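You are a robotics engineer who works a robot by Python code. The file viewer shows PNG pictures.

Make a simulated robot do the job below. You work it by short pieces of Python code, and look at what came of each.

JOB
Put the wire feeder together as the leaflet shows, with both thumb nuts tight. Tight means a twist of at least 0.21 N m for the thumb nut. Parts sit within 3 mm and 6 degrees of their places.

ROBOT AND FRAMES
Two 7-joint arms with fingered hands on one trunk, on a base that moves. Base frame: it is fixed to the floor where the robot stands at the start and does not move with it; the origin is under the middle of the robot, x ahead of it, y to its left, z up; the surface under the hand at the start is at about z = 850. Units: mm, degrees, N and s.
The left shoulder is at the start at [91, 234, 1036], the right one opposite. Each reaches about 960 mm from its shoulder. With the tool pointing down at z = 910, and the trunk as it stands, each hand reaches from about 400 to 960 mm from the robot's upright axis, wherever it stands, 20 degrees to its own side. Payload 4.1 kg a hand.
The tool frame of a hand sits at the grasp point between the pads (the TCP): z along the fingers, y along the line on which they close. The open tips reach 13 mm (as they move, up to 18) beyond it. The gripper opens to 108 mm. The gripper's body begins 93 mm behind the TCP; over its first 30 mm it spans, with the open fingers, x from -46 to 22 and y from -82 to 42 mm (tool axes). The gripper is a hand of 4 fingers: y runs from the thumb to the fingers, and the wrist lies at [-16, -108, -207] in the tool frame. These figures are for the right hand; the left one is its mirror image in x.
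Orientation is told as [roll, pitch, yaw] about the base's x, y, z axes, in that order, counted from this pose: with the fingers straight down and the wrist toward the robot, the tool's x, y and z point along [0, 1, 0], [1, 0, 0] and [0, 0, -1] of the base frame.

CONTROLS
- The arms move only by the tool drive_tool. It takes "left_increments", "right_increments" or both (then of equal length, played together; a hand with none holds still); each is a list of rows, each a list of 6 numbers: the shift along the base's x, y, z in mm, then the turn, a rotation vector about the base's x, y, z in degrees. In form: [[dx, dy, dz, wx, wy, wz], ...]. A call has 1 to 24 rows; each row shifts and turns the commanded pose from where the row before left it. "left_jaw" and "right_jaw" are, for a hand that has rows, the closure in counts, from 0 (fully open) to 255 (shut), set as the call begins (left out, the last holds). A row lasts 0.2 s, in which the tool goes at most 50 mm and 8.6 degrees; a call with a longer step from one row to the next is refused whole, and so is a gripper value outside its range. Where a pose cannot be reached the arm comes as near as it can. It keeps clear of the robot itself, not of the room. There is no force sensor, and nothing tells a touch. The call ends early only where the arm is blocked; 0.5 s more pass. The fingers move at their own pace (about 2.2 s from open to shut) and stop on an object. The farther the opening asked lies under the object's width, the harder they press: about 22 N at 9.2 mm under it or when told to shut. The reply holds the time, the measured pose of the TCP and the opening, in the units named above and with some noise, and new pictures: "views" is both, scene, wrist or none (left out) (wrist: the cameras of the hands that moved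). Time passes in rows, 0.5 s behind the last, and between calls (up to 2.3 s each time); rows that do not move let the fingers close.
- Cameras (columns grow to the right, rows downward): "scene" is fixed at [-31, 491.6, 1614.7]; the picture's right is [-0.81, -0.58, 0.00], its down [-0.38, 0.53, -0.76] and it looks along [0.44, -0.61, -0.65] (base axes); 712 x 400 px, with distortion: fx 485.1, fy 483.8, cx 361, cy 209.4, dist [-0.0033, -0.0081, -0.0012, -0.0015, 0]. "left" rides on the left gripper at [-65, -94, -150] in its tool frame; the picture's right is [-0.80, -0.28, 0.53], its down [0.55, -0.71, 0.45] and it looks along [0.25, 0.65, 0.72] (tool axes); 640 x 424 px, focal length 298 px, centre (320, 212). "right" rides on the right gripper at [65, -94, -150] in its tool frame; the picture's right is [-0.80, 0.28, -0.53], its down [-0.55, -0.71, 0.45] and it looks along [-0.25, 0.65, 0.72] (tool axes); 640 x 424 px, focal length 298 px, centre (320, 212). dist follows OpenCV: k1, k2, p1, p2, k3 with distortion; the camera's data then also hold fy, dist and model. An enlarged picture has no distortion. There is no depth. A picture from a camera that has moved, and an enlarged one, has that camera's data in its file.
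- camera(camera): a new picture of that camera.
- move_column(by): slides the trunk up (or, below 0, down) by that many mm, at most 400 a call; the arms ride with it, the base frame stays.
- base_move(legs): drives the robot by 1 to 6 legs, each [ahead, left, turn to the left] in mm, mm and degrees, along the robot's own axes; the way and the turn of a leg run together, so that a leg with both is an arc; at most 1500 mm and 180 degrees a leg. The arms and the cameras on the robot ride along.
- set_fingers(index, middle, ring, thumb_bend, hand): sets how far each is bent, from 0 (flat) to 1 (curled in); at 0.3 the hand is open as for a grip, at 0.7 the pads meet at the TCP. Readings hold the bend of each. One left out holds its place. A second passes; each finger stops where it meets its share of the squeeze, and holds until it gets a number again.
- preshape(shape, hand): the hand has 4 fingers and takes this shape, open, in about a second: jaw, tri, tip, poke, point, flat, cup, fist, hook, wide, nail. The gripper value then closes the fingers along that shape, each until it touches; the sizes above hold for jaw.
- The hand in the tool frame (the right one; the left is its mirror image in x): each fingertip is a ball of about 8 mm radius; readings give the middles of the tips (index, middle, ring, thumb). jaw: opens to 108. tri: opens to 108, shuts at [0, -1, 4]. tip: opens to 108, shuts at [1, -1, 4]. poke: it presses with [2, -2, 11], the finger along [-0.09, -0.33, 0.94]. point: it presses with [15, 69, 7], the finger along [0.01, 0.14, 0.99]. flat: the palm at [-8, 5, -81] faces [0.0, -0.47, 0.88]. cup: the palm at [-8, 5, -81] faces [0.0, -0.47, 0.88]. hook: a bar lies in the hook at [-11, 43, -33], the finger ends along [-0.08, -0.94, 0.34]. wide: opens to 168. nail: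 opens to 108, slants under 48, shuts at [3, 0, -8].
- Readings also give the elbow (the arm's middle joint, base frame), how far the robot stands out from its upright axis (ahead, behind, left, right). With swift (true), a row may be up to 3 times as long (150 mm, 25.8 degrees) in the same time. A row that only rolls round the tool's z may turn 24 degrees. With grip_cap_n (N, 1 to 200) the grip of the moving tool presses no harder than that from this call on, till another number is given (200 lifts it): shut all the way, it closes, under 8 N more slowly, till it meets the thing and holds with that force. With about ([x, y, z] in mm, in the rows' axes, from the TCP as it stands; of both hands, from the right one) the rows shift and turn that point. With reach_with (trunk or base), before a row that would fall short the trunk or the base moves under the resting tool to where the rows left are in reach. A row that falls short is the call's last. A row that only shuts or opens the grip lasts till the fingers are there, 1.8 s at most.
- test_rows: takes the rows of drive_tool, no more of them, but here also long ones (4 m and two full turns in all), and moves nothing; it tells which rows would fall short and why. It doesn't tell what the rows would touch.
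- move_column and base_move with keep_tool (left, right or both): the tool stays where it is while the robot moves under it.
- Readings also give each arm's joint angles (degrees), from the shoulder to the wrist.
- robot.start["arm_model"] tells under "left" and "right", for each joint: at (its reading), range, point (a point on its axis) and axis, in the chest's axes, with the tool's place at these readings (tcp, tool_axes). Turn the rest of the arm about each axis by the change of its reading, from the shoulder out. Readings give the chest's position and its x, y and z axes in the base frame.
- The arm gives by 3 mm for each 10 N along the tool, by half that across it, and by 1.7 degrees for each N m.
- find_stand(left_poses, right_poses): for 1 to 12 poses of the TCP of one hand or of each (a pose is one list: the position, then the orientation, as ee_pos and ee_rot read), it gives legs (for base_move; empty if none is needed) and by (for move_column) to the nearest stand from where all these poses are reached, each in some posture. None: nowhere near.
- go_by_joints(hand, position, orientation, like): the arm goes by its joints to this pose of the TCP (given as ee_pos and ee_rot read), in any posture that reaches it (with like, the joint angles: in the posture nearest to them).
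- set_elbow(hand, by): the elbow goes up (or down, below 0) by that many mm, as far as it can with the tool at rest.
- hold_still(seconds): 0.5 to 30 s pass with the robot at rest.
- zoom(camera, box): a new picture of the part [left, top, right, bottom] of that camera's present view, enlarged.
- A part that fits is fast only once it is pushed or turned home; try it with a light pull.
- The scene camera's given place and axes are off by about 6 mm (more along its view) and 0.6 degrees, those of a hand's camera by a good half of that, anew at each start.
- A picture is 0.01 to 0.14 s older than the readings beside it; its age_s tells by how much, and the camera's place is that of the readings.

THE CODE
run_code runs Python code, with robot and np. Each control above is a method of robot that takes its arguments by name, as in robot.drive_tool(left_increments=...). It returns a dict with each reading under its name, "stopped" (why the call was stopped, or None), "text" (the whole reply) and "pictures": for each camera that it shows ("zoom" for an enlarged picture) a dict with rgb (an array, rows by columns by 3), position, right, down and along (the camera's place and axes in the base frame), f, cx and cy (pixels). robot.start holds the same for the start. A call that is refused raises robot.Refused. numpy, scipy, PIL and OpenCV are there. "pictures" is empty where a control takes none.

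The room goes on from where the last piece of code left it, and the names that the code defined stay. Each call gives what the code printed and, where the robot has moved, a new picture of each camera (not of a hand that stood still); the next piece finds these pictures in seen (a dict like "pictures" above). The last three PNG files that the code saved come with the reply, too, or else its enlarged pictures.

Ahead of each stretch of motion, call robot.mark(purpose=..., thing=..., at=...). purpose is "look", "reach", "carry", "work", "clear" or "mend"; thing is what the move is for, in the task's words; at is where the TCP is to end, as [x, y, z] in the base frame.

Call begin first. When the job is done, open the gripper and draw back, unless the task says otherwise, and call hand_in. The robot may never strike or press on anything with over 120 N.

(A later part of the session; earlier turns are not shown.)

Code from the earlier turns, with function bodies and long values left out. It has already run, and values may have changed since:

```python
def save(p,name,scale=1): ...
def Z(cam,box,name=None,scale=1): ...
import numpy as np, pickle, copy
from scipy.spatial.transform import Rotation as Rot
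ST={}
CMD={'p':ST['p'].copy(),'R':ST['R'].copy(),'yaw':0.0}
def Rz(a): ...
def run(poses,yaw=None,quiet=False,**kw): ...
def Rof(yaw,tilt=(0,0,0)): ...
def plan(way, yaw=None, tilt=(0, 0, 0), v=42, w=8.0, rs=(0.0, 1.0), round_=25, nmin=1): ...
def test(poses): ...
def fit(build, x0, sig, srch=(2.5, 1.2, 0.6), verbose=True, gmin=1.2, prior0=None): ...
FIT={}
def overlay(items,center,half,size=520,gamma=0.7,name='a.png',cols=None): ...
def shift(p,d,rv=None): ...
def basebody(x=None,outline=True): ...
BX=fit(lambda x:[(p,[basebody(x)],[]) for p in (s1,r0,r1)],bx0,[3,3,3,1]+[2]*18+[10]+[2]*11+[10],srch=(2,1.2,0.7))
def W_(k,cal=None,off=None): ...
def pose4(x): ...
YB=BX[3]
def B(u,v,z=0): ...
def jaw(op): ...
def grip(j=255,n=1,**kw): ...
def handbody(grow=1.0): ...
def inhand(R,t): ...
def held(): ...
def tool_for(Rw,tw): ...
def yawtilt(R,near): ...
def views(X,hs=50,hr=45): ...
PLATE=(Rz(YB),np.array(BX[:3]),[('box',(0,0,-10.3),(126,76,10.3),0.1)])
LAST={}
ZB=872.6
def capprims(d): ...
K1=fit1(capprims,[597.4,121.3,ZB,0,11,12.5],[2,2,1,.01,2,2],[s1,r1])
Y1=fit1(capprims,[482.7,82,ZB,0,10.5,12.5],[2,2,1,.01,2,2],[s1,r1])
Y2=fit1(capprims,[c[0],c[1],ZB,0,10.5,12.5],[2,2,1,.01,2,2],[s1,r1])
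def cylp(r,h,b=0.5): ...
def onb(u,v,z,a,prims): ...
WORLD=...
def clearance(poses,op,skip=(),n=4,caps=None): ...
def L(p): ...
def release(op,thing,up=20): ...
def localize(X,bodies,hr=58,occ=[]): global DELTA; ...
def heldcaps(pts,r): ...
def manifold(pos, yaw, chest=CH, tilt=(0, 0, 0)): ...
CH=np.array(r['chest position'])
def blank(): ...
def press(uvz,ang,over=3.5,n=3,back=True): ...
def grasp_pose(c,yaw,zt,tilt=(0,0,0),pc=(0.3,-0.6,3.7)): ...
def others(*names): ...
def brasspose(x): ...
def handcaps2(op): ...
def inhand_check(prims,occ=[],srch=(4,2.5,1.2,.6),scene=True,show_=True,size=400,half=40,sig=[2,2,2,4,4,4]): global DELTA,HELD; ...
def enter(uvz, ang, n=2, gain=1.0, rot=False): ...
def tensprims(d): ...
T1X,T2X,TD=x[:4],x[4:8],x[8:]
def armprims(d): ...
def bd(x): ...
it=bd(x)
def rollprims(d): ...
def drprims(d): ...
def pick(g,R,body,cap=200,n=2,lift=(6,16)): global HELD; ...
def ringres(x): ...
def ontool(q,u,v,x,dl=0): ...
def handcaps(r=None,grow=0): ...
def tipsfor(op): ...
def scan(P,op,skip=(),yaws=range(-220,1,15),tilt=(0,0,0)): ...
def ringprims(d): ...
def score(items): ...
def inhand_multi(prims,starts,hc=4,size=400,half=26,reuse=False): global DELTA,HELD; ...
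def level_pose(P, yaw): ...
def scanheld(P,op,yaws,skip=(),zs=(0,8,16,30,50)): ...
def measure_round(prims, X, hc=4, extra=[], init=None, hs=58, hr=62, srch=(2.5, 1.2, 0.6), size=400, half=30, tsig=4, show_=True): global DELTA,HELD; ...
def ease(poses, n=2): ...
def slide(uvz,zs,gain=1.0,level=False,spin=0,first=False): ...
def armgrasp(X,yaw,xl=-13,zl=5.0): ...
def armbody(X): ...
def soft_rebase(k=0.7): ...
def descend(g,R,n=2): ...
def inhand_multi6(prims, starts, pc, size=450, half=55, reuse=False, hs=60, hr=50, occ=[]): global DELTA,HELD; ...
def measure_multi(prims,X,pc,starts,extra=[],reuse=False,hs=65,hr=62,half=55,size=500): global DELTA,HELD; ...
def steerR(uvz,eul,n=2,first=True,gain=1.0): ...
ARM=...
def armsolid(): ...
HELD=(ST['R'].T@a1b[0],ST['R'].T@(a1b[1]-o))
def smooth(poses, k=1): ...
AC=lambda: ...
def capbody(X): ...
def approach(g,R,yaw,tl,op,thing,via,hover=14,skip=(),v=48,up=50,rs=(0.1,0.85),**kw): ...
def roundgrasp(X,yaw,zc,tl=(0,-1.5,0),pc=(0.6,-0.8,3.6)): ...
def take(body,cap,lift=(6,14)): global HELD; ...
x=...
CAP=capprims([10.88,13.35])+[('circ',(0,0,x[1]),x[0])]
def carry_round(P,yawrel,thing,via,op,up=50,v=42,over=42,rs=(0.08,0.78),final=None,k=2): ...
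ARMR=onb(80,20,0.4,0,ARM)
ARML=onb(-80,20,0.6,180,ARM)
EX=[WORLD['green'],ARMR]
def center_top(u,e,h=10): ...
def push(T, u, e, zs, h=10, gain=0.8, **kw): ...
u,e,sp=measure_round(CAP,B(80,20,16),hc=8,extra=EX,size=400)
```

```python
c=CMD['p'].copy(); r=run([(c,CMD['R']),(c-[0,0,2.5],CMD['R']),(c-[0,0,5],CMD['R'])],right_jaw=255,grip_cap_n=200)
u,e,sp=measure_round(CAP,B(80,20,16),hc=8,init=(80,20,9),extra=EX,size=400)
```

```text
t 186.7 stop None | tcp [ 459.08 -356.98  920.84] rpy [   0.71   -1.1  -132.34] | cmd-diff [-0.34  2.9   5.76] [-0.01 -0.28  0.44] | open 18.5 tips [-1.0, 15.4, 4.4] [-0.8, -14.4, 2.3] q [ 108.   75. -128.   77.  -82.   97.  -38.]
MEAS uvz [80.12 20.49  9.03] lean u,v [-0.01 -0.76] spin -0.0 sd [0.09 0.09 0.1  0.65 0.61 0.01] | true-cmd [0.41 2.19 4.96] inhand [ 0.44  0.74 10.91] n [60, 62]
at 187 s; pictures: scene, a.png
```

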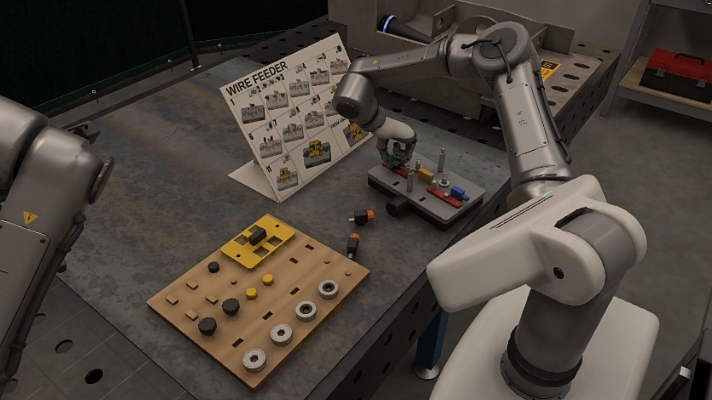

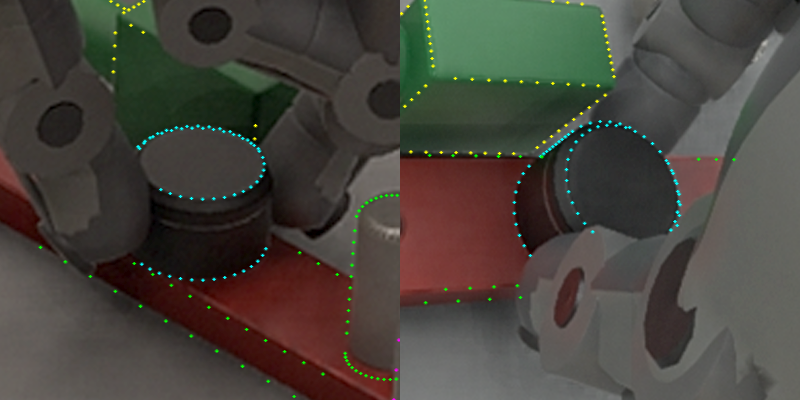

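```python
c=CMD['p'].copy(); r=run([(c-[0,0,2],CMD['R']),(c-[0,0,4.5],CMD['R'])])
u,e,sp=measure_round(CAP,B(80,20,16),hc=8,init=(80,20,8.5),extra=EX,size=400,srch=(1.5,1,.6))
```

```text
t 187.6 stop None | tcp [ 459.39 -357.36  919.41] rpy [   0.91   -1.33 -132.3 ] | cmd-diff [-0.03  2.53  8.83] [-0.32 -0.27  0.48] | open 18.5 tips [-1.0, 15.4, 4.4] [0.8, -15.4, 1.7] q [ 108.   75. -128.   76.  -82.   96.  -38.]
MEAS uvz [80.18 20.52  9.  ] lean u,v [-0.14 -0.98] spin -0.0 sd [0.09 0.09 0.1  0.61 0.6  0.01] | true-cmd [0.47 2.17 8.13] inhand [0.41 0.69 9.62] n [66, 59]
at 188 s; pictures: scene, a.png
```

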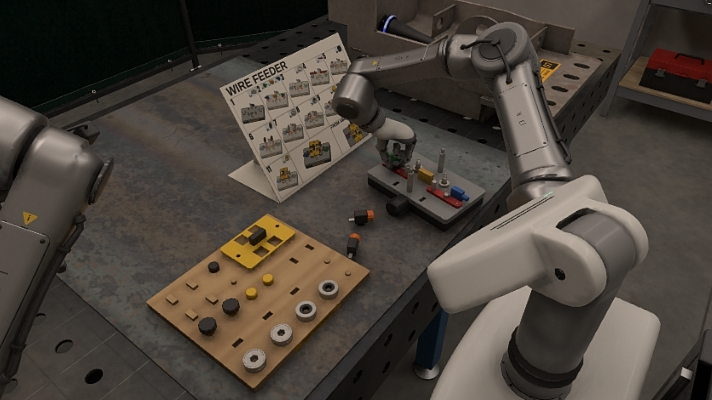

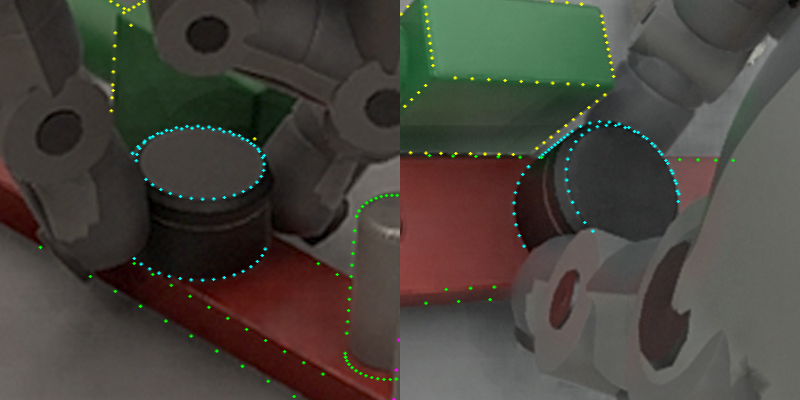

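```python
c=CMD['p'].copy(); r=run([(c+[0,0,6],CMD['R']),(c+[0,0,12.5],CMD['R'])])
u,e,sp=measure_round(CAP,B(80,20,16),hc=8,init=(80,20,9.5),extra=EX,size=300,srch=(2,1,.6))
```

```text
t 188.5 stop None | tcp [ 459.73 -357.5   922.22] rpy [   0.61   -1.08 -132.33] | cmd-diff [ 0.31  2.39 -0.86] [ 0.06 -0.22  0.44] | open 17.7 tips [-1.0, 15.4, 4.4] [-0.4, -14.8, 3.5] q [ 108.   75. -128.   77.  -82.   97.  -38.]
MEAS uvz [80.08 20.42  8.99] lean u,v [ 0.22 -0.74] spin 0.0 sd [0.1  0.1  0.1  0.66 0.64 0.01] | true-cmd [ 0.22  1.7  -2.22] inhand [ 0.26  0.31 11.76] n [56, 51]
at 188 s; pictures: scene, a.png
```

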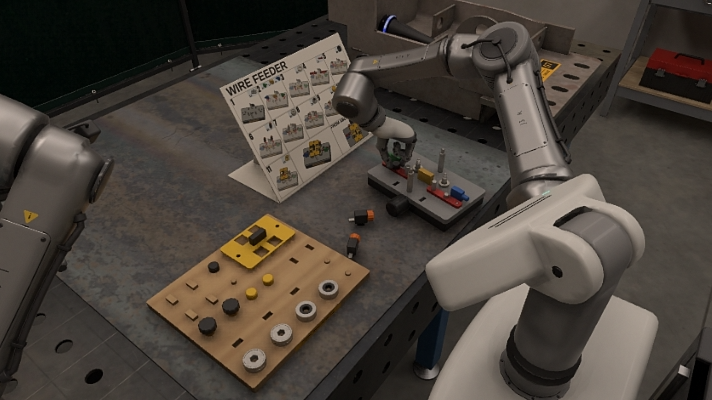

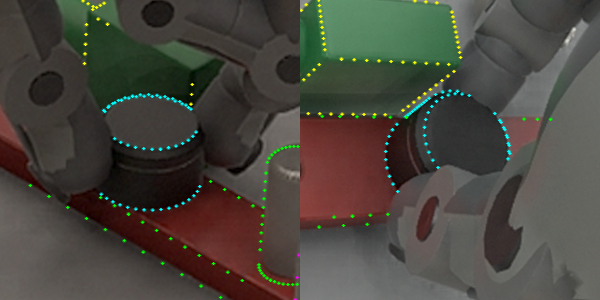

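```python
release(28,'black cap',22); WORLD['capR']=onb(80,20,9,0,cylp(11,14))
CMD['p']=CMD['p']+0.5*(ST['p']-CMD['p'])
yaw=-85; g,R=roundgrasp(K1,yaw,ZB+11.0)
r=approach(g,R,yaw,(0,-1.5,0),31,'black cap',[[530,-150,975]],up=35)
LB=[capbody(K) for K in (K1,Y1,Y2)]
def guardprims(d):
    a,b,th,hr_,wx,wy,wa,wb,ha,hb,hh=d   # origin under the middle; x along the two holes
    P=[('rect',(0,0,th),(a,b),0.1,14),('circ',(58,0,th),hr_),('circ',(-58,0,th),hr_),('box',(0,0,th+hh/2),(ha,hb,hh/2),1.0),('obox',(0,0,th/2-0.1),(a-1,b-1,th/2-0.1),0.1)]
    return P+[('rect',(sx*wx,sy*wy,th),(wa,wb)) for sx in(1,-1) for sy in(1,-1)]
bd=lambda x:[(p_,[(*pose4(x),guardprims(x[4:]))],[]) for p_ in (W_('s1'),W_('r1'),W_('r4'),W_('r6'))]
x=fit(bd,[574.8,14.8,882,88.3,72,45,3,4.4,20,28,14,13,20,7,20],[2,2,2,2,3,3,.01,1,3,3,3,3,3,2,3],srch=(4,3,2,1.2,.6)); GX,GUD=x[:4],x[4:]
it=bd(x); overlay([it[0],it[3]],GX[:3],85,size=500)
```

```text
t 190.4 stop None | tcp [ 459.07 -357.92  945.3 ] rpy [   0.55   -1.15 -132.38] | cmd-diff [-0.35  1.96  0.23] [ 0.05 -0.13  0.39] | open 31.5 tips [-0.1, 22.9, 4.7] [-1.4, -22.3, 2.6] q [ 110.   76. -128.   76.  -82.  100.  -39.]
every row is in reach [('guard', -0.7, 'ix tip', 16), ('k1', 4.4, 'th tip', 16), ('green', 26.8, 'ix tip', 0), ('base6', 30.2, 'ix tip', 0)]
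Traceback (most recent call last):
  File "code112", line 5, in <module>
    r=approach(g,R,yaw,(0,-1.5,0),31,'black cap',[[530,-150,975]],up=35)
  File "code104", line 7, in approach
    assert t.startswith('every') and c[0][1]>1
           ^^^^^^^^^^^^^^^^^^^^^^^^^^^^^^^^^^^
AssertionError
at 190 s; pictures: scene, right
```

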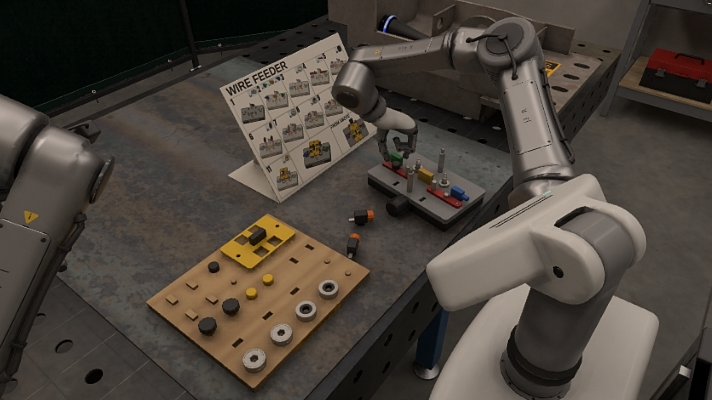

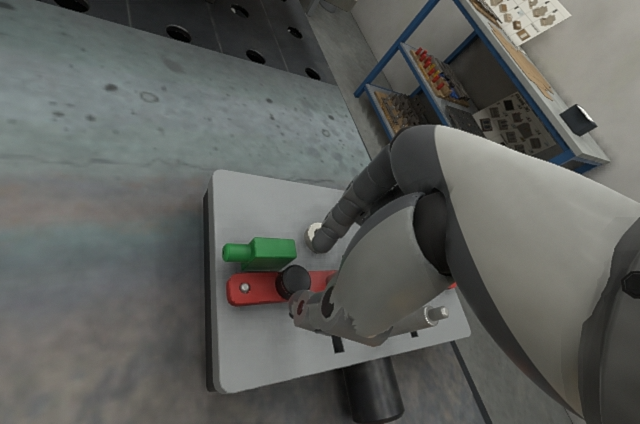

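```python
def guardprims(d):
    a,b,th,hr_,wx,wy,wa,wb,ha,hb,hh=d   # origin under the middle; x along the two holes
    P=[('rect',(0,0,th),(a,b),0.1,14),('circ',(58,0,th),hr_),('circ',(-58,0,th),hr_),('box',(0,0,th+hh/2),(ha,hb,hh/2),1.0),('obox',(0,0,th/2-0.1),(a-1,b-1,th/2-0.1),0.1)]
    return P+[('rect',(sx*wx,sy*wy,th),(wa,wb)) for sx in(1,-1) for sy in(1,-1)]
bd=lambda x:[(p_,[(*pose4(x),guardprims(x[4:]))],[]) for p_ in (W_('s1'),W_('r1'),W_('r4'),W_('r6'))]
x=fit(bd,[574.8,14.8,882,88.3,74,47,3,4.4,20,28,14,14,20,7,20],[2,2,2,2,3,3,.01,1,3,3,3,3,3,2,3],srch=(4,3,2,1.2,.6)); GX,GUD=x[:4],x[4:]
it=bd(x); overlay([it[0],it[3]],GX[:3],85,size=550)
```

```text
x [575.1   14.41 881.04  88.37  69.98  48.04   3.     4.5   20.04  29.02  12.04  14.01  19.65   6.56  22.25] 
 sd [0.02 0.02 0.03 0.03 0.05 0.05 0.01 0.03 0.03 0.03 0.03 0.03 0.05 0.05 0.08] 
 res [(328, 0.06), (338, 0.07), (327, 0.25), (338, 0.09)]
at 190 s; pictures: a.png
```

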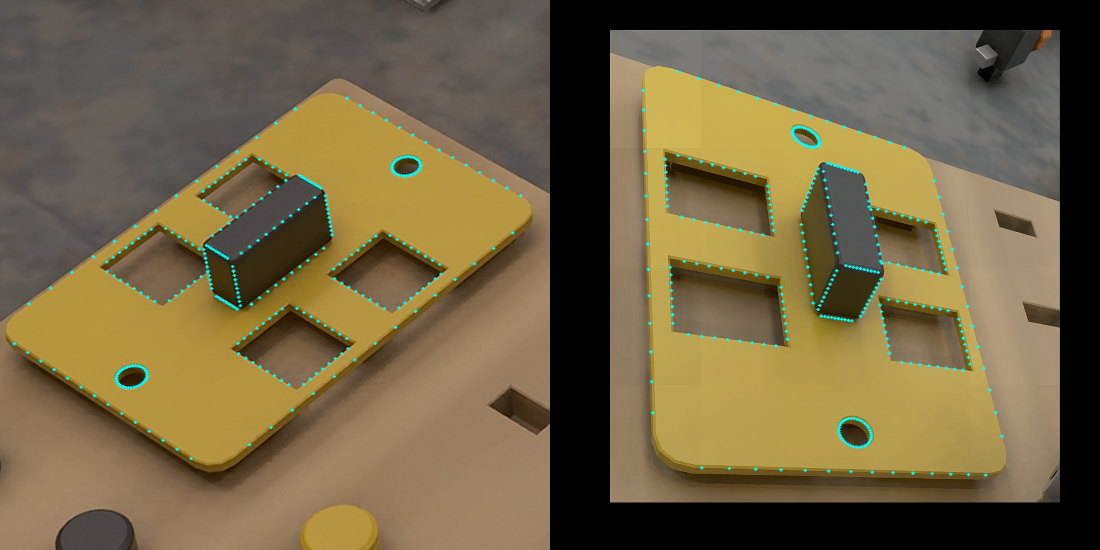

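```python
WORLD['guard']=(*pose4(GX),[('box',(0,0,1),(70,48,2),.5),('box',(0,0,14),(20,7,11.2),1)]); GUARDB=(*pose4(GX),guardprims(GUD))
yaw=-45; g,R=roundgrasp(K1,yaw,ZB+11.0)
r=approach(g,R,yaw,(0,-1.5,0),31,'black cap',[[530,-150,975]],up=35)
LB=[capbody(K1),GUARDB]
d=localize(K1[:3]+[0,-10,8],LB,hr=90); soft_rebase(0.6)
descend(g,R)
d=localize(K1[:3]+[0,-10,8],LB,hr=85); err=R.T@(ST['p']+DELTA-g); print(err)
overlay(LAST['loc'],K1[:3],65,size=300)
if abs(err[0])<1.6 and -1.2<err[2]<1.5:
    take(capbody(K1),10)
    inhand_multi(CAP,[(a,b) for a in (-8,8) for b in (-8,8)],hc=8,size=300)
```

```text
every row is in reach [('k1', 4.4, 'th tip', 18), ('guard', 7.7, 'ix mid', 18), ('green', 27.1, 'ix tip', 0), ('base6', 30.5, 'ix tip', 0)]
t 195.1 stop None | tcp [597.91 122.48 901.35] rpy [ -0.33  -1.6  -44.66] | cmd-diff [-0.32  1.54  0.14] [-0.3   0.16  0.33] | open 33.6 tips [0.1, 23.8, 4.5] [-2.2, -24.4, 2.5] q [ 111.   31. -110.   79.  -96.   78.  -66.]
delta [-0.83 -0.83 -0.53  0.08 -0.01 -0.05] true-cmd [-1.15  0.71 -0.39] n 162 tips [[614.15 104.88 896.99]
 [578.23 137.16 897.66]]
delta [ 0.49  0.22  0.54  0.02 -0.03 -0.04] true-cmd [-0.49 -0.88  1.39] n 163 tips [[614.82 103.32 884.76]
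 [578.87 135.57 885.47]]
[-0.96  0.31 -1.39]
at 196 s; pictures: scene, right, a.png
```

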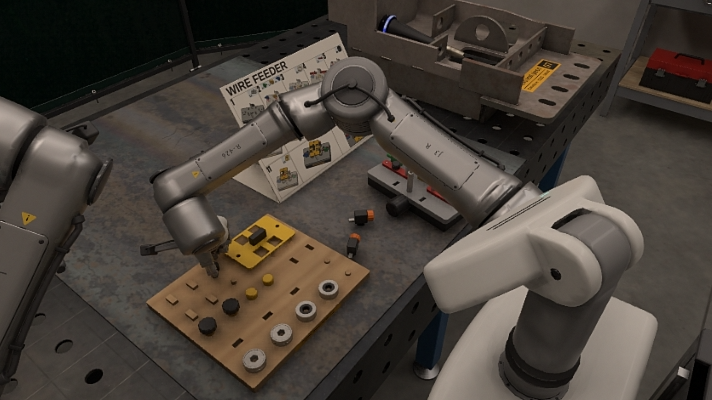

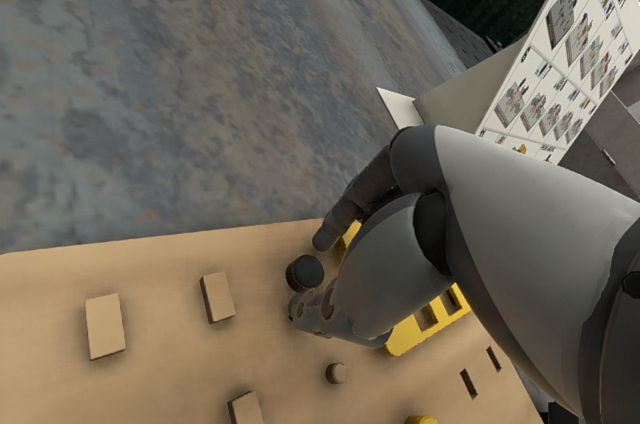

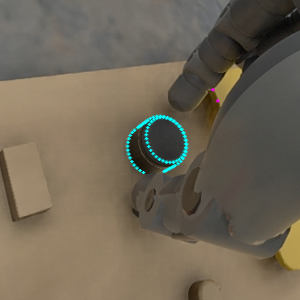

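```python
def fix_and_take(g,R,body,cap,lift=(6,14),k=0.85):
    global HELD
    dp=(g-(ST['p']+DELTA))*k; o=ST['p']+DELTA+dp
    if np.linalg.norm(dp)>0.8: run([(CMD['p']+dp,CMD['R'])],quiet=True)
    else: o=o-dp
    HELD=(ST['R'].T@body[0],ST['R'].T@(body[1]-o)); grip(grip_cap_n=cap)
    return run([(CMD['p']+[0,0,z],CMD['R']) for z in lift],quiet=True)
fix_and_take(g,R,capbody(K1),10)
inhand_multi(CAP,[(a,b) for a in (-8,8) for b in (-8,8)],hc=8,size=300)
assert ST['r']['right_opening']>16 and HELD[0][2,2]<-0.99
del WORLD['k1']
r=carry_round(B(-80,20,20),-60,'black cap',[[330,-190,975]],22,final=12)
EX=[WORLD['blue'],ARML,WORLD['brass']]
u,e,sp=measure_round(CAP,B(-80,20,22),hc=8,extra=EX,size=400)
```

```text
t 198.0 stop None | tcp [598.19 123.05 886.54] rpy [ -0.21  -1.61 -44.69] | cmd-diff [-0.45  1.37  0.51] [-0.23  0.07  0.31] | open 17.1 tips [0.8, 15.0, 4.6] [-0.3, -18.1, 2.6] q [ 110.   30. -111.   79.  -97.   77.  -65.]
63.9 [ 0.05 -0.94  0.51  0.32  1.31 -0.1  -0.46  0.16]
63.1 [ 0.09 -0.99  0.44 -0.12  1.09 -0.09 -0.44  0.16]
60.0 [ 0.03 -0.84  0.38 -4.41 -0.79 -0.04 -0.59  0.29]
inhand [ 0.36 -0.49 14.19] axis in tool [-0.03  0.03 -1.  ]
19 every row is in reach [('blue', 3.2, 'ix tip', 16), ('armL', 4.7, 'th tip', 16), ('base15', 5.0, 'th tip', 16), ('base14', 6.9, 'ix mid', 16)] tilt [-1.57 -1.92 -0.  ]
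t 203.7 stop None | tcp [ 303.52 -328.12  936.72] rpy [ -1.66  -1.89 -70.27] | cmd-diff [1.26 1.25 2.4 ] [0.   0.09 0.46] | open 16.7 tips [0.8, 15.0, 4.6] [0.4, -16.8, 2.8] q [ 125.  114. -125.  130. -116.   94.  -76.]
MEAS uvz [-78.61  22.13  23.54] lean u,v [0.85 0.5 ] spin -14.8 sd [0.1  0.33 0.38 2.6  1.29 0.01] | true-cmd [1.58 1.43 2.43] inhand [ 0.65 -0.76 13.07] n [12, 59]
at 204 s; pictures: scene, right, a.png
```

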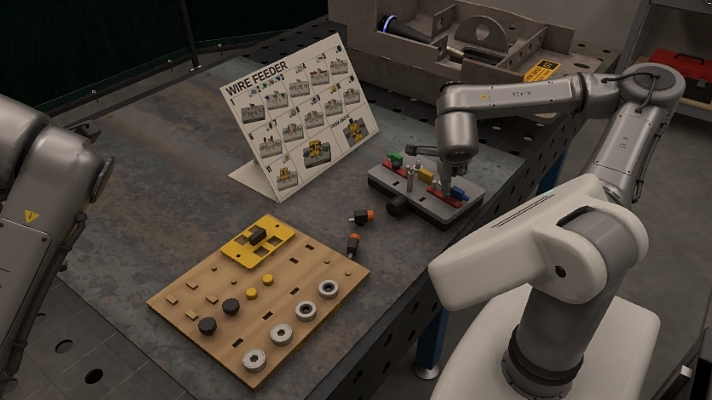

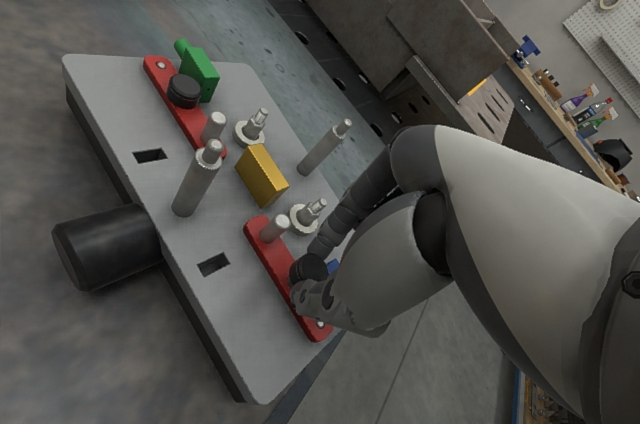

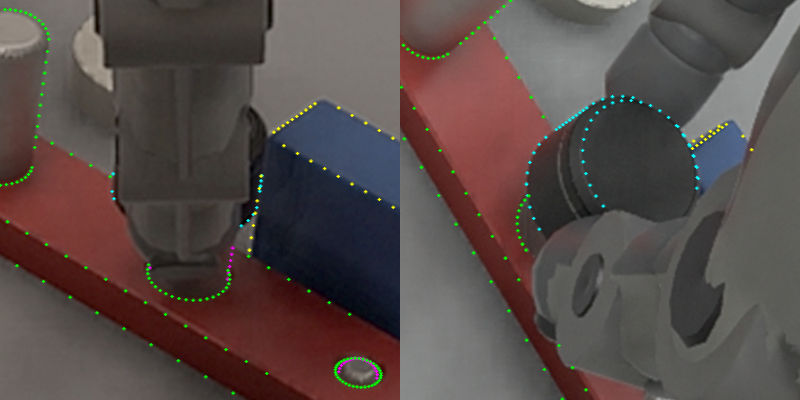

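```python
import inspect
def measure_round(prims,X,hc=4,extra=[],init=None,hs=58,hr=62,srch=(2.5,1.2,.6),size=400,half=30,tsig=4,show_=True,zsig=2):
    global HELD,DELTA
    LAST['v']=views(X,hs,hr); ps,pr=LAST['v']; H=[handbody(0.5),PLATE]; fixed=[basebody()]+extra
    R0_,t0=held() if init is None else (Rz(YB+(init[3] if len(init)>3 else 0)),B(*init[:3]))
    d0=fit(lambda x:[(shift(pr,x[:3],x[3:]),fixed,H+[(R0_,t0,prims)])],np.zeros(6),[1.5]*3+[.15]*3,srch=(3,1.5,.8),verbose=False)
    if init is None: t0=t0+d0[:3]
    cc=t0+R0_@[0,0,hc]
    def part(x): Rr=Rot.from_rotvec([x[3],x[4],0],degrees=True).as_matrix()@R0_@Rz(x[5]); return (Rr,cc+x[:3]-Rr@[0,0,hc],prims)
    def build(x): return [(shift(ps,x[12:15]),[part(x)]+fixed,H),(shift(pr,x[6:9],x[9:12]),[part(x)]+fixed,H)]
    x=fit(build,np.r_[np.zeros(6),d0,0,0,0],[2,2,zsig,tsig,tsig,5 if any(q[0]=='poly' for q in prims) else .01]+[1.5]*3+[.15]*3+[.15]*3,srch=srch,verbose=False,prior0=np.zeros(15))
    Rw,tw,_=part(x); DELTA=x[6:9].copy(); HELD=inhand(Rw,tw-DELTA)
    u=Rz(-YB)@(tw-BX[:3]); ax=Rz(-YB)@Rw[:,2]; e=np.degrees(np.arcsin(ax[:2])); sp=np.degrees(np.arctan2(*(Rz(-YB)@Rw[:,0])[[1,0]]))
    print('MEAS uvz',u,'lean',e,'spin %.1f'%sp,'sd',FIT['sd'][:3],'| true-cmd',ST['p']+DELTA-CMD['p'],'inhand',HELD[1],'n',[0 if d is None else int((d['bi']==0).sum()) for d in FIT['D']])
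    if show_: overlay(build(x),X,half,size=size)
    return u,e,sp
HELD=(HELD[0],np.array([0.4,-0.45,13.9]))
robot.mark(purpose='carry',thing='black cap',at=L(ST['p']-[0,0,13]))
slide((-80,20,0),[20.5,18],gain=0.75)
u,e,sp=measure_round(CAP,B(-80,20,22),hc=8,extra=EX,size=300,zsig=.2,tsig=2)
if np.hypot(u[0]+80,u[1]-20)<1.5:
    slide((-80,20,0),[15.5,13],gain=0.6,first=True)
    u,e,sp=measure_round(CAP,B(-80,20,20),hc=8,extra=EX,size=400,zsig=.5)
```

```text
MEAS uvz [-79.51  19.2   17.19] lean [0.71 0.85] spin -14.9 sd [0.09 0.18 0.18] | true-cmd [1.27 0.16 1.19] inhand [ 0.63 -0.4  13.46] n [12, 57]
MEAS uvz [-79.83  17.98  14.6 ] lean [-0.18  5.31] spin -14.8 sd [0.1  0.32 0.36] | true-cmd [ 0.99 -0.82  2.16] inhand [ 0.32  0.26 12.87] n [12, 52]
at 205 s; pictures: scene, right, a.png
```

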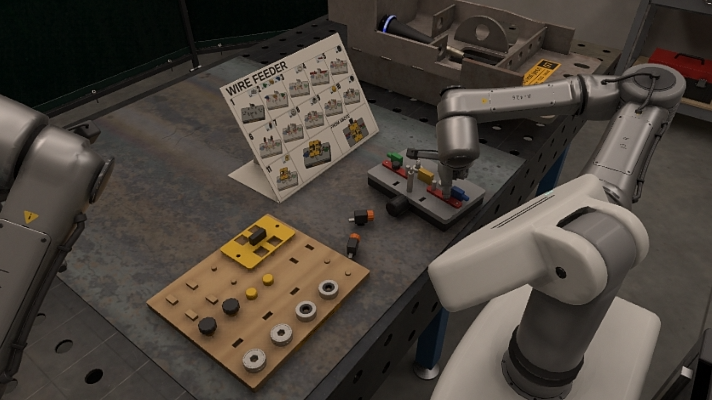

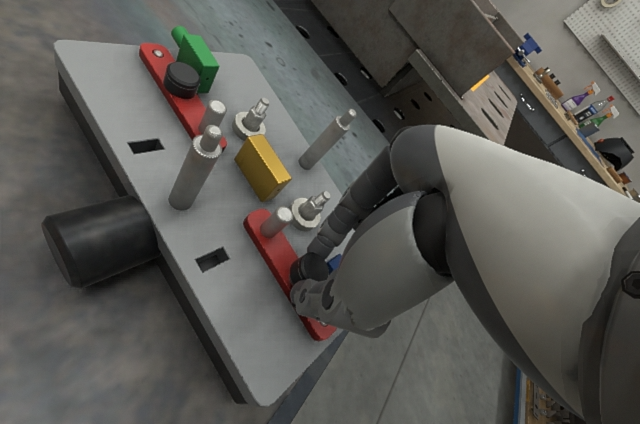

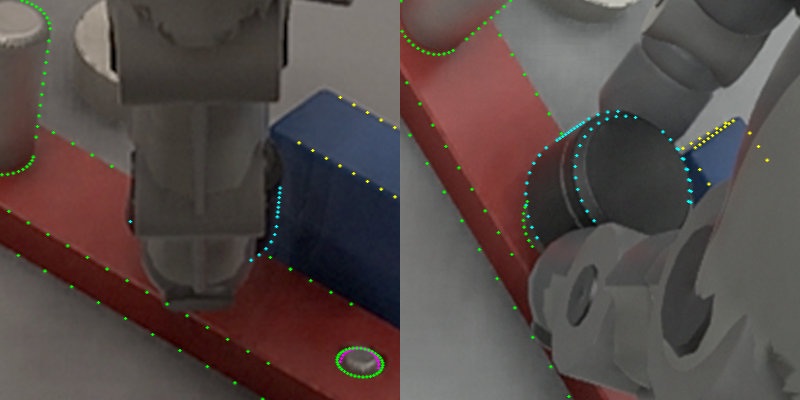

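```python
HELD=(HELD[0],np.array([0.5,-0.4,13.3])); HELD=(ST['R'].T@np.eye(3),HELD[1])
c=CMD['p']+Rz(YB)@[0,1.4,0]
r=run([(c+[0,0,0.5],CMD['R']),(c-[0,0,1],CMD['R']),(c-[0,0,2],CMD['R'])],quiet=True)
u,e,sp=measure_round(CAP,B(-80,20,20),hc=8,extra=EX,size=500,zsig=.4,tsig=3,half=22)
```

```text
MEAS uvz [-80.09  19.95  11.05] lean [ 0.26 -0.31] spin 10.7 sd [0.08 0.22 0.27] | true-cmd [ 0.72 -1.44  0.76] inhand [ 0.86 -0.85 12.96] n [18, 52]
at 206 s; pictures: scene, right, a.png
```

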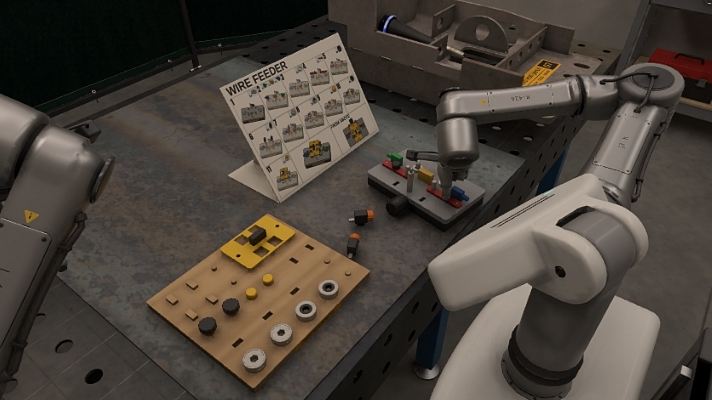

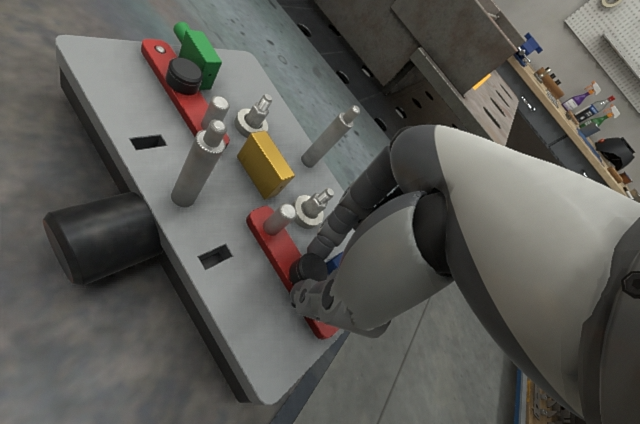

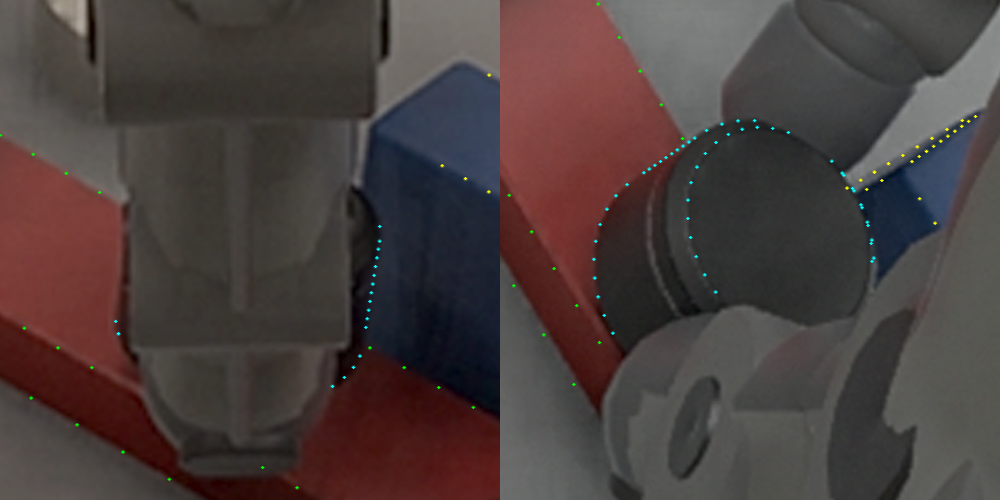

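```python
def press_cap(T,zseat,u,EX,name):
    robot.mark(purpose='work',thing=name,at=L(ST['p']-[0,0,u[2]-zseat+2]))
    c=CMD['p'].copy(); D=u[2]-zseat+9.0
    run([(c,CMD['R'])]+[(c-[0,0,D*a],CMD['R']) for a in (.35,.7,1)],right_jaw=255,grip_cap_n=200,quiet=True)
    u1,e1,_=measure_round(CAP,B(*T,zseat+7),hc=8,init=(*T,zseat+.3),extra=EX,show_=False,srch=(1.5,1,.6),zsig=1); f1=(ST['p']+DELTA-CMD['p'])[2]
    c=CMD['p'].copy(); run([(c+[0,0,6],CMD['R']),(c+[0,0,f1+4.2],CMD['R'])],quiet=True)
    u2,e2,_=measure_round(CAP,B(*T,zseat+7),hc=8,init=(*T,zseat+.3),extra=EX,size=350,srch=(2,1,.6),zsig=1)
    return u1,u2
press_cap((-80,20),9,u,EX,'black cap')
```

```text
MEAS uvz [-80.01  20.24   9.08] lean [-0.28 -0.44] spin -0.0 sd [0.09 0.27 0.33] | true-cmd [ 1.25 -0.18  6.34] inhand [ 0.01 -0.    9.51] n [14, 58]
MEAS uvz [-80.03  20.43   9.34] lean [-0.03 -0.44] spin -0.0 sd [0.09 0.33 0.42] | true-cmd [ 0.97 -0.7  -1.84] inhand [ 0.63 -0.61 11.58] n [12, 52]
at 208 s; pictures: scene, right, a.png
```

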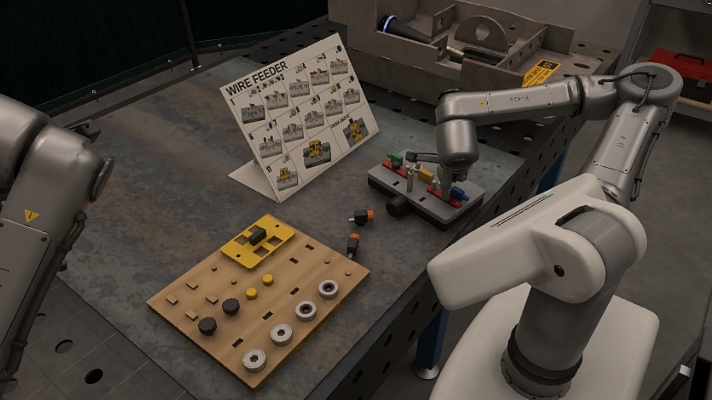

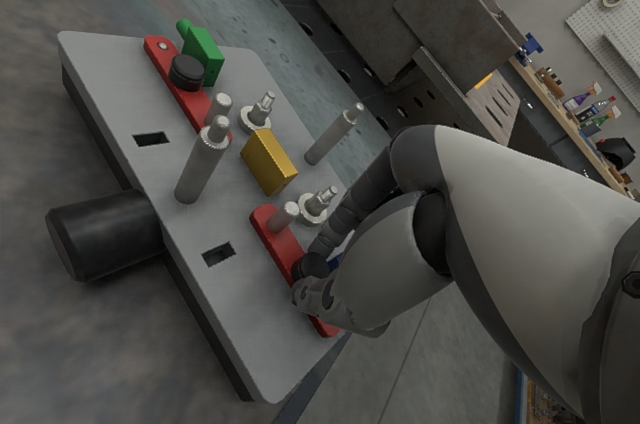

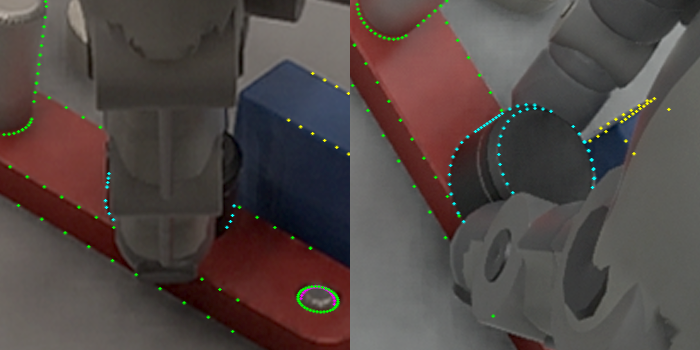

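```python
WORLD['capL']=onb(-80,20,9,0,cylp(11,14)); TENS=tensprims(TD)
WORLD['motor']=onb(0,0,0,0,[('cyl',(0,100,-20),1,21,24,2)]); WORLD['table']=(np.eye(3),np.array([450,-150,854.5]),[('box',(0,0,-10),(400,400,10),0.1)])
def tens_grasp(Rb,tb,side,lean,xl,zl=16):
    # side 0: thumb on the part's right (-U when set), 1: the other way round; the hand leans toward the knob
    yaw=np.degrees(np.arctan2(Rb[1,0],Rb[0,0]))+90-180*side; tl=(-lean if side==0 else lean,-1.5,0); R=Rof(yaw,tl)
    return tb+Rb@[xl,0,zl]-R@np.array([0.8,-1.0,3.6]),R,yaw,tl
for U in (42,-42):
  for side in (0,1):
    for lean,xl in ((25,-7),(35,-5),(45,-5),(35,-8)):
        g_,R_,y_,tl_=tens_grasp(Rz(YB-90),B(U,59,0),side,lean,xl)
        print(U,side,lean,xl,clearance([(g_+[0,0,z],R_) for z in (0,6,12,20,35,55)],0,caps=handcaps2(26),n=2),end=' | ')
        m=[x for x in manifold(g_+[0,0,15],y_,CH,tl_) if x[0]<=-55]; print(max(m,key=lambda x:x[1]) if m else None)
```

```text
42 0 25 -7 [('base3', 0.7, 'th mid', 0), ('base4', 3.6, 'th mid', 3)] | (-115, 25, 4, 1250)
42 0 35 -5 [('base3', 2.0, 'th mid', 0), ('base4', 5.1, 'th mid', 3)] | (-115, 23, 4, 1257)
42 0 45 -5 [('base3', 4.8, 'th mid', 0), ('base4', 7.9, 'th mid', 4)] | (-115, 21, 4, 1260)
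42 0 35 -8 [('base3', 4.5, 'th mid', 0), ('base4', 7.6, 'th mid', 3)] | (-115, 22, 4, 1258)
42 1 25 -7 [('base3', -1.0, 'ix mid', 0), ('base4', 2.0, 'ix mid', 4)] | (-130, 7, 6, 1249)
42 1 35 -5 [('base3', -1.3, 'ix mid', 2), ('base4', 1.6, 'ix mid', 4)] | (-130, 4, 6, 1244)
42 1 45 -5 [('base3', -0.2, 'ix mid', 0), ('base4', 2.8, 'ix mid', 4)] | (-145, 2, 3, 1261)
42 1 35 -8 [('base3', 1.3, 'ix mid', 0), ('base4', 4.2, 'ix mid', 4)] | (-130, 4, 6, 1244)
-42 0 25 -7 [('base3', -1.4, 'ix mid', 0), ('base4', 1.4, 'ring mid', 0)] | (-130, 10, 4, 1229)
-42 0 35 -5 [('base3', -1.8, 'ix mid', 0), ('base4', 1.2, 'ix mid', 4)] | (-130, 8, 4, 1259)
-42 0 45 -5 [('base3', -0.5, 'ix mid', 0), ('base4', 2.4, 'ix mid', 4)] | (-130, 6, 4, 1281)
-42 0 35 -8 [('base3', 0.8, 'ix mid', 0), ('base4', 3.6, 'ring mid', 0)] | (-130, 8, 4, 1261)
-42 1 25 -7 [('base3', 5.6, 'th mid', 0), ('plate', 6.6, 'th tip', 0)] | (-130, 10, 6, 1264)
-42 1 35 -5 [('plate', 6.2, 'th tip', 0), ('base3', 6.6, 'th mid', 0)] | (-130, 7, 6, 1261)
-42 1 45 -5 [('plate', 5.8, 'th tip', 0), ('base3', 7.5, 'th tip', 0)] | (-130, 4, 6, 1253)
-42 1 35 -8 [('plate', 6.2, 'th tip', 0), ('base3', 8.9, 'th tip', 0)] | (-130, 7, 6, 1261)
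at 208 s; pictures: none, as the robot has not moved
```

```python
release(28,'black cap',22); CMD['p']=CMD['p']+0.5*(ST['p']-CMD['p'])
u_,e_,_=measure_round(CAP,B(-80,20,16),hc=8,init=(-80,20,9),extra=EX,size=300,srch=(1.5,1,.6))
g,R,yaw,tl=tens_grasp(*pose4(T1X),1,25,-5.5); print(g,yaw,tl)
poses,_=plan([CMD['p']+[0,0,35],[345,-215,985],g+[0,0,75],g+[0,0,25]],yaw,tl,rs=(0.1,0.85),round_=30,v=40); poses=ease(poses)
t=test(poses+[(g,R)]); c=clearance(poses+[(g,R)],0,caps=handcaps2(34)); print(t.split('\n')[0],c)
assert t.startswith('every') and c[0][1]>2
robot.mark(purpose='reach',thing='tensioner',at=L(g)); r=run(poses,yaw,right_jaw=jaw(31))
d=localize(T1X[:3]+[0,0,12],[WORLD['T1'],WORLD['T2']],hr=85); soft_rebase(0.6)
overlay(LAST['loc'],T1X[:3]+[0,0,15],65,size=350)
```

```text
t 210.2 stop None | tcp [ 302.27 -329.57  944.95] rpy [ -1.67  -1.78 -70.28] | cmd-diff [ 1.15 -1.04  0.06] [0.1  0.14 0.45] | open 32.9 tips [0.9, 23.2, 3.9] [-0.7, -24.5, 2.1] q [ 124.  115. -122.  130. -116.   95.  -78.]
MEAS uvz [-79.91  19.86   8.51] lean [-0.34 -0.66] spin -0.0 sd [0.07 0.18 0.22] | true-cmd [-0.2  -0.17 -0.01] inhand [ 1.71 -0.57 36.26] n [52, 73]
[ 437.14 -188.77  885.56] -47.267443314120015 (25, -1.5, 0)
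every row is in reach [('T1', 5.7, 'th tip', 11), ('motor', 10.1, 'ring mid', 11), ('table', 18.3, 'th tip', 11), ('blue', 23.8, 'ix tip', 0)]
t 212.9 stop None | tcp [ 437.87 -186.75  911.7 ] rpy [ 24.82  -1.57 -47.14] | cmd-diff [0.72 2.03 1.14] [-0.21  0.06  0.44] | open 34.3 tips [0.9, 23.2, 3.9] [-2.3, -25.1, 2.6] q [ 109.   98. -117.  131. -131.   58.  -54.]
delta [ 0.45  0.05 -0.87  0.01 -0.    0.05] true-cmd [1.17 2.08 0.27] n 145 tips [[ 455.94 -202.09  908.3 ]
 [ 420.58 -169.05  906.81]]
at 213 s; pictures: scene, right, a.png
```

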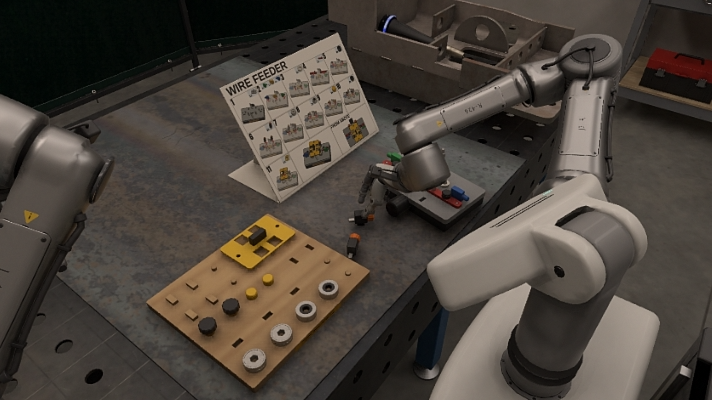

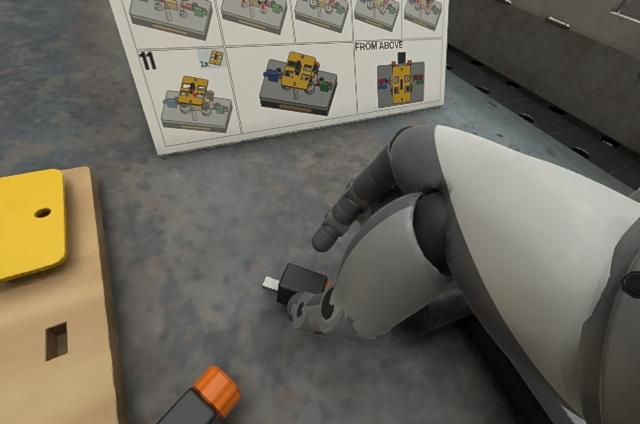

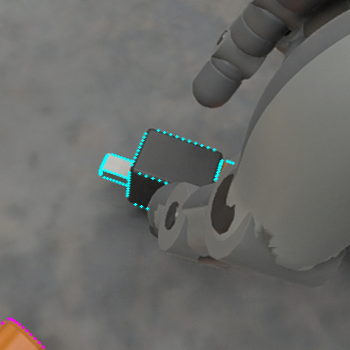

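```python
z=Z('right',[250,40,440,120]); save(z,'b.png',1.3)
descend(g,R)
d=localize(T1X[:3]+[0,0,12],[WORLD['T1'],WORLD['T2']],hr=85); print(R.T@(ST['p']+DELTA-g))
fix_and_take(g,R,WORLD['T1'],200)
inhand_multi6(TENS,[(0,b,c) for b in (0,) for c in (-4,0,4)],(-5.5,0,16),size=350,half=40,hs=40,hr=45)
```

```text
delta [ 0.39 -0.22  1.05 -0.06 -0.02  0.05] true-cmd [-1.76 -0.01 -0.82] n 216 tips [[ 453.01 -204.19  882.19]
 [ 417.66 -171.12  880.76]]
[-1.52 -1.2   0.16]
t 216.1 stop None | tcp [ 437.05 -188.33  885.69] rpy [ 24.81  -1.56 -47.12] | cmd-diff [-1.58  0.43 -0.56] [-0.21  0.07  0.46] | open 16.5 tips [-0.4, 14.4, 3.6] [0.2, -14.5, 2.6] q [ 108.   96. -120.  131. -136.   57.  -50.]
175.9 [ 0.75 -1.78 -0.01  2.6  -0.33  0.33  0.02 -0.32  0.09]
175.9 [ 0.74 -1.78  0.01  2.59 -0.31  0.28  0.01 -0.32  0.09]
inhand [-1.4  -0.18 20.13] world euler [ 2.46  0.32 43.58] [ 443.02 -183.68  881.79]
at 217 s; pictures: scene, right, b.png, a.png
```

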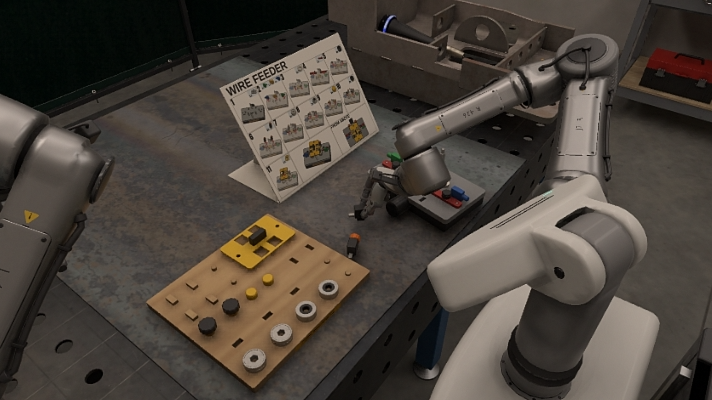

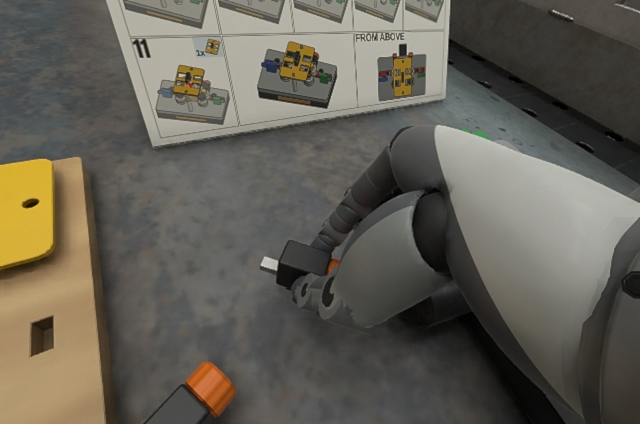

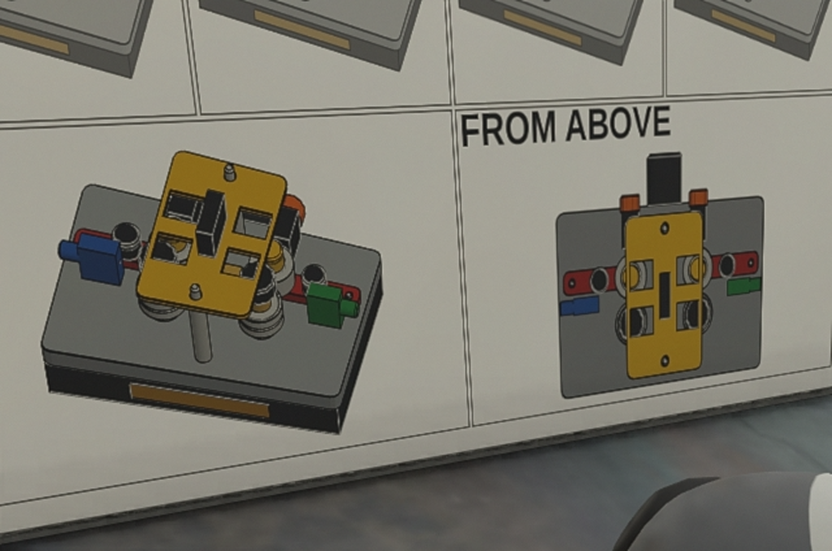

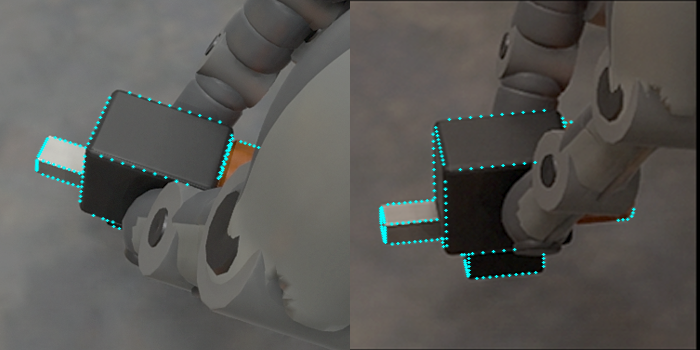

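```python
del WORLD['T1']
p,R=tool_for(Rz(YB-90),B(-42,59,12+4)); yaw,tl=yawtilt(R,-190); print(yaw,tl)
poses,_=plan([CMD['p']+[0,0,55],p+Rz(YB)@[0,50,50],p+Rz(YB)@[0,4,28],p],yaw,tl,rs=(0.03,0.72),round_=25,v=30,w=8.3); poses=smooth(poses,1)
TC=lambda:heldcaps([((-22,0,13),(6,0,13))],13)+heldcaps([((-6,0,-8),(6,0,-8)),((15,0,4),(25,0,4))],4.5)
c1,c2=clearance(poses+[(p-[0,0,16],R)],0,caps=handcaps2(20)),clearance(poses,0,caps=TC()); t=test(poses+[(p-[0,0,16],R)]); print(len(poses),t.split('\n')[0],c1,c2)
if t.startswith('every') and min(c1[0][1],c2[0][1])>2:
    robot.mark(purpose='carry',thing='tensioner',at=L(p))
    r=run(poses,yaw)
    EX=[ARML,WORLD['brass'],WORLD['blue']]
    u,e=measure_multi(TENS,B(-42,59,22),(-5.5,0,16),[(0,b,0) for b in (-4,0,4)],extra=EX,size=450,half=45)
```

```text
-190.52382633721356 [25.14 -4.18  0.  ]
22 every row is in reach [('base3', 3.1, 'th mid', 22), ('plate', 6.0, 'th tip', 22), ('base4', 7.0, 'th mid', 20), ('motor', 15.3, 'th tip', 22)] [('plate', 3.5, 'ix mid', 21), ('armL', 3.5, 'ix prox', 21), ('table', 18.5, 'ix mid', 0), ('base3', 22.2, 'ix tip', 21)]
t 221.9 stop None | tcp [ 350.71 -293.06  935.07] rpy [ 25.23  -3.95 168.97] | cmd-diff [ 1.31 -1.84  0.19] [-0.07 -0.08  0.41] | open 15.9 tips [-0.4, 14.4, 3.6] [0.1, -13.9, 2.6] q [ 106.   77. -127.   89.  -63.  109.   36.]
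[(99, [0.2, 0.1, -0.4, -0.4, -0.0, -0.6]), (99, [0.2, 0.1, -0.4, -0.4, 0.0, -0.6])]
MEAS uvz [-40.38  55.87  16.49] rot [ -0.54   0.01 -89.23] true-cmd [ 0.88 -3.53  0.87] inhand [-1.73 -0.23 20.39]
at 222 s; pictures: scene, right, a.png
```

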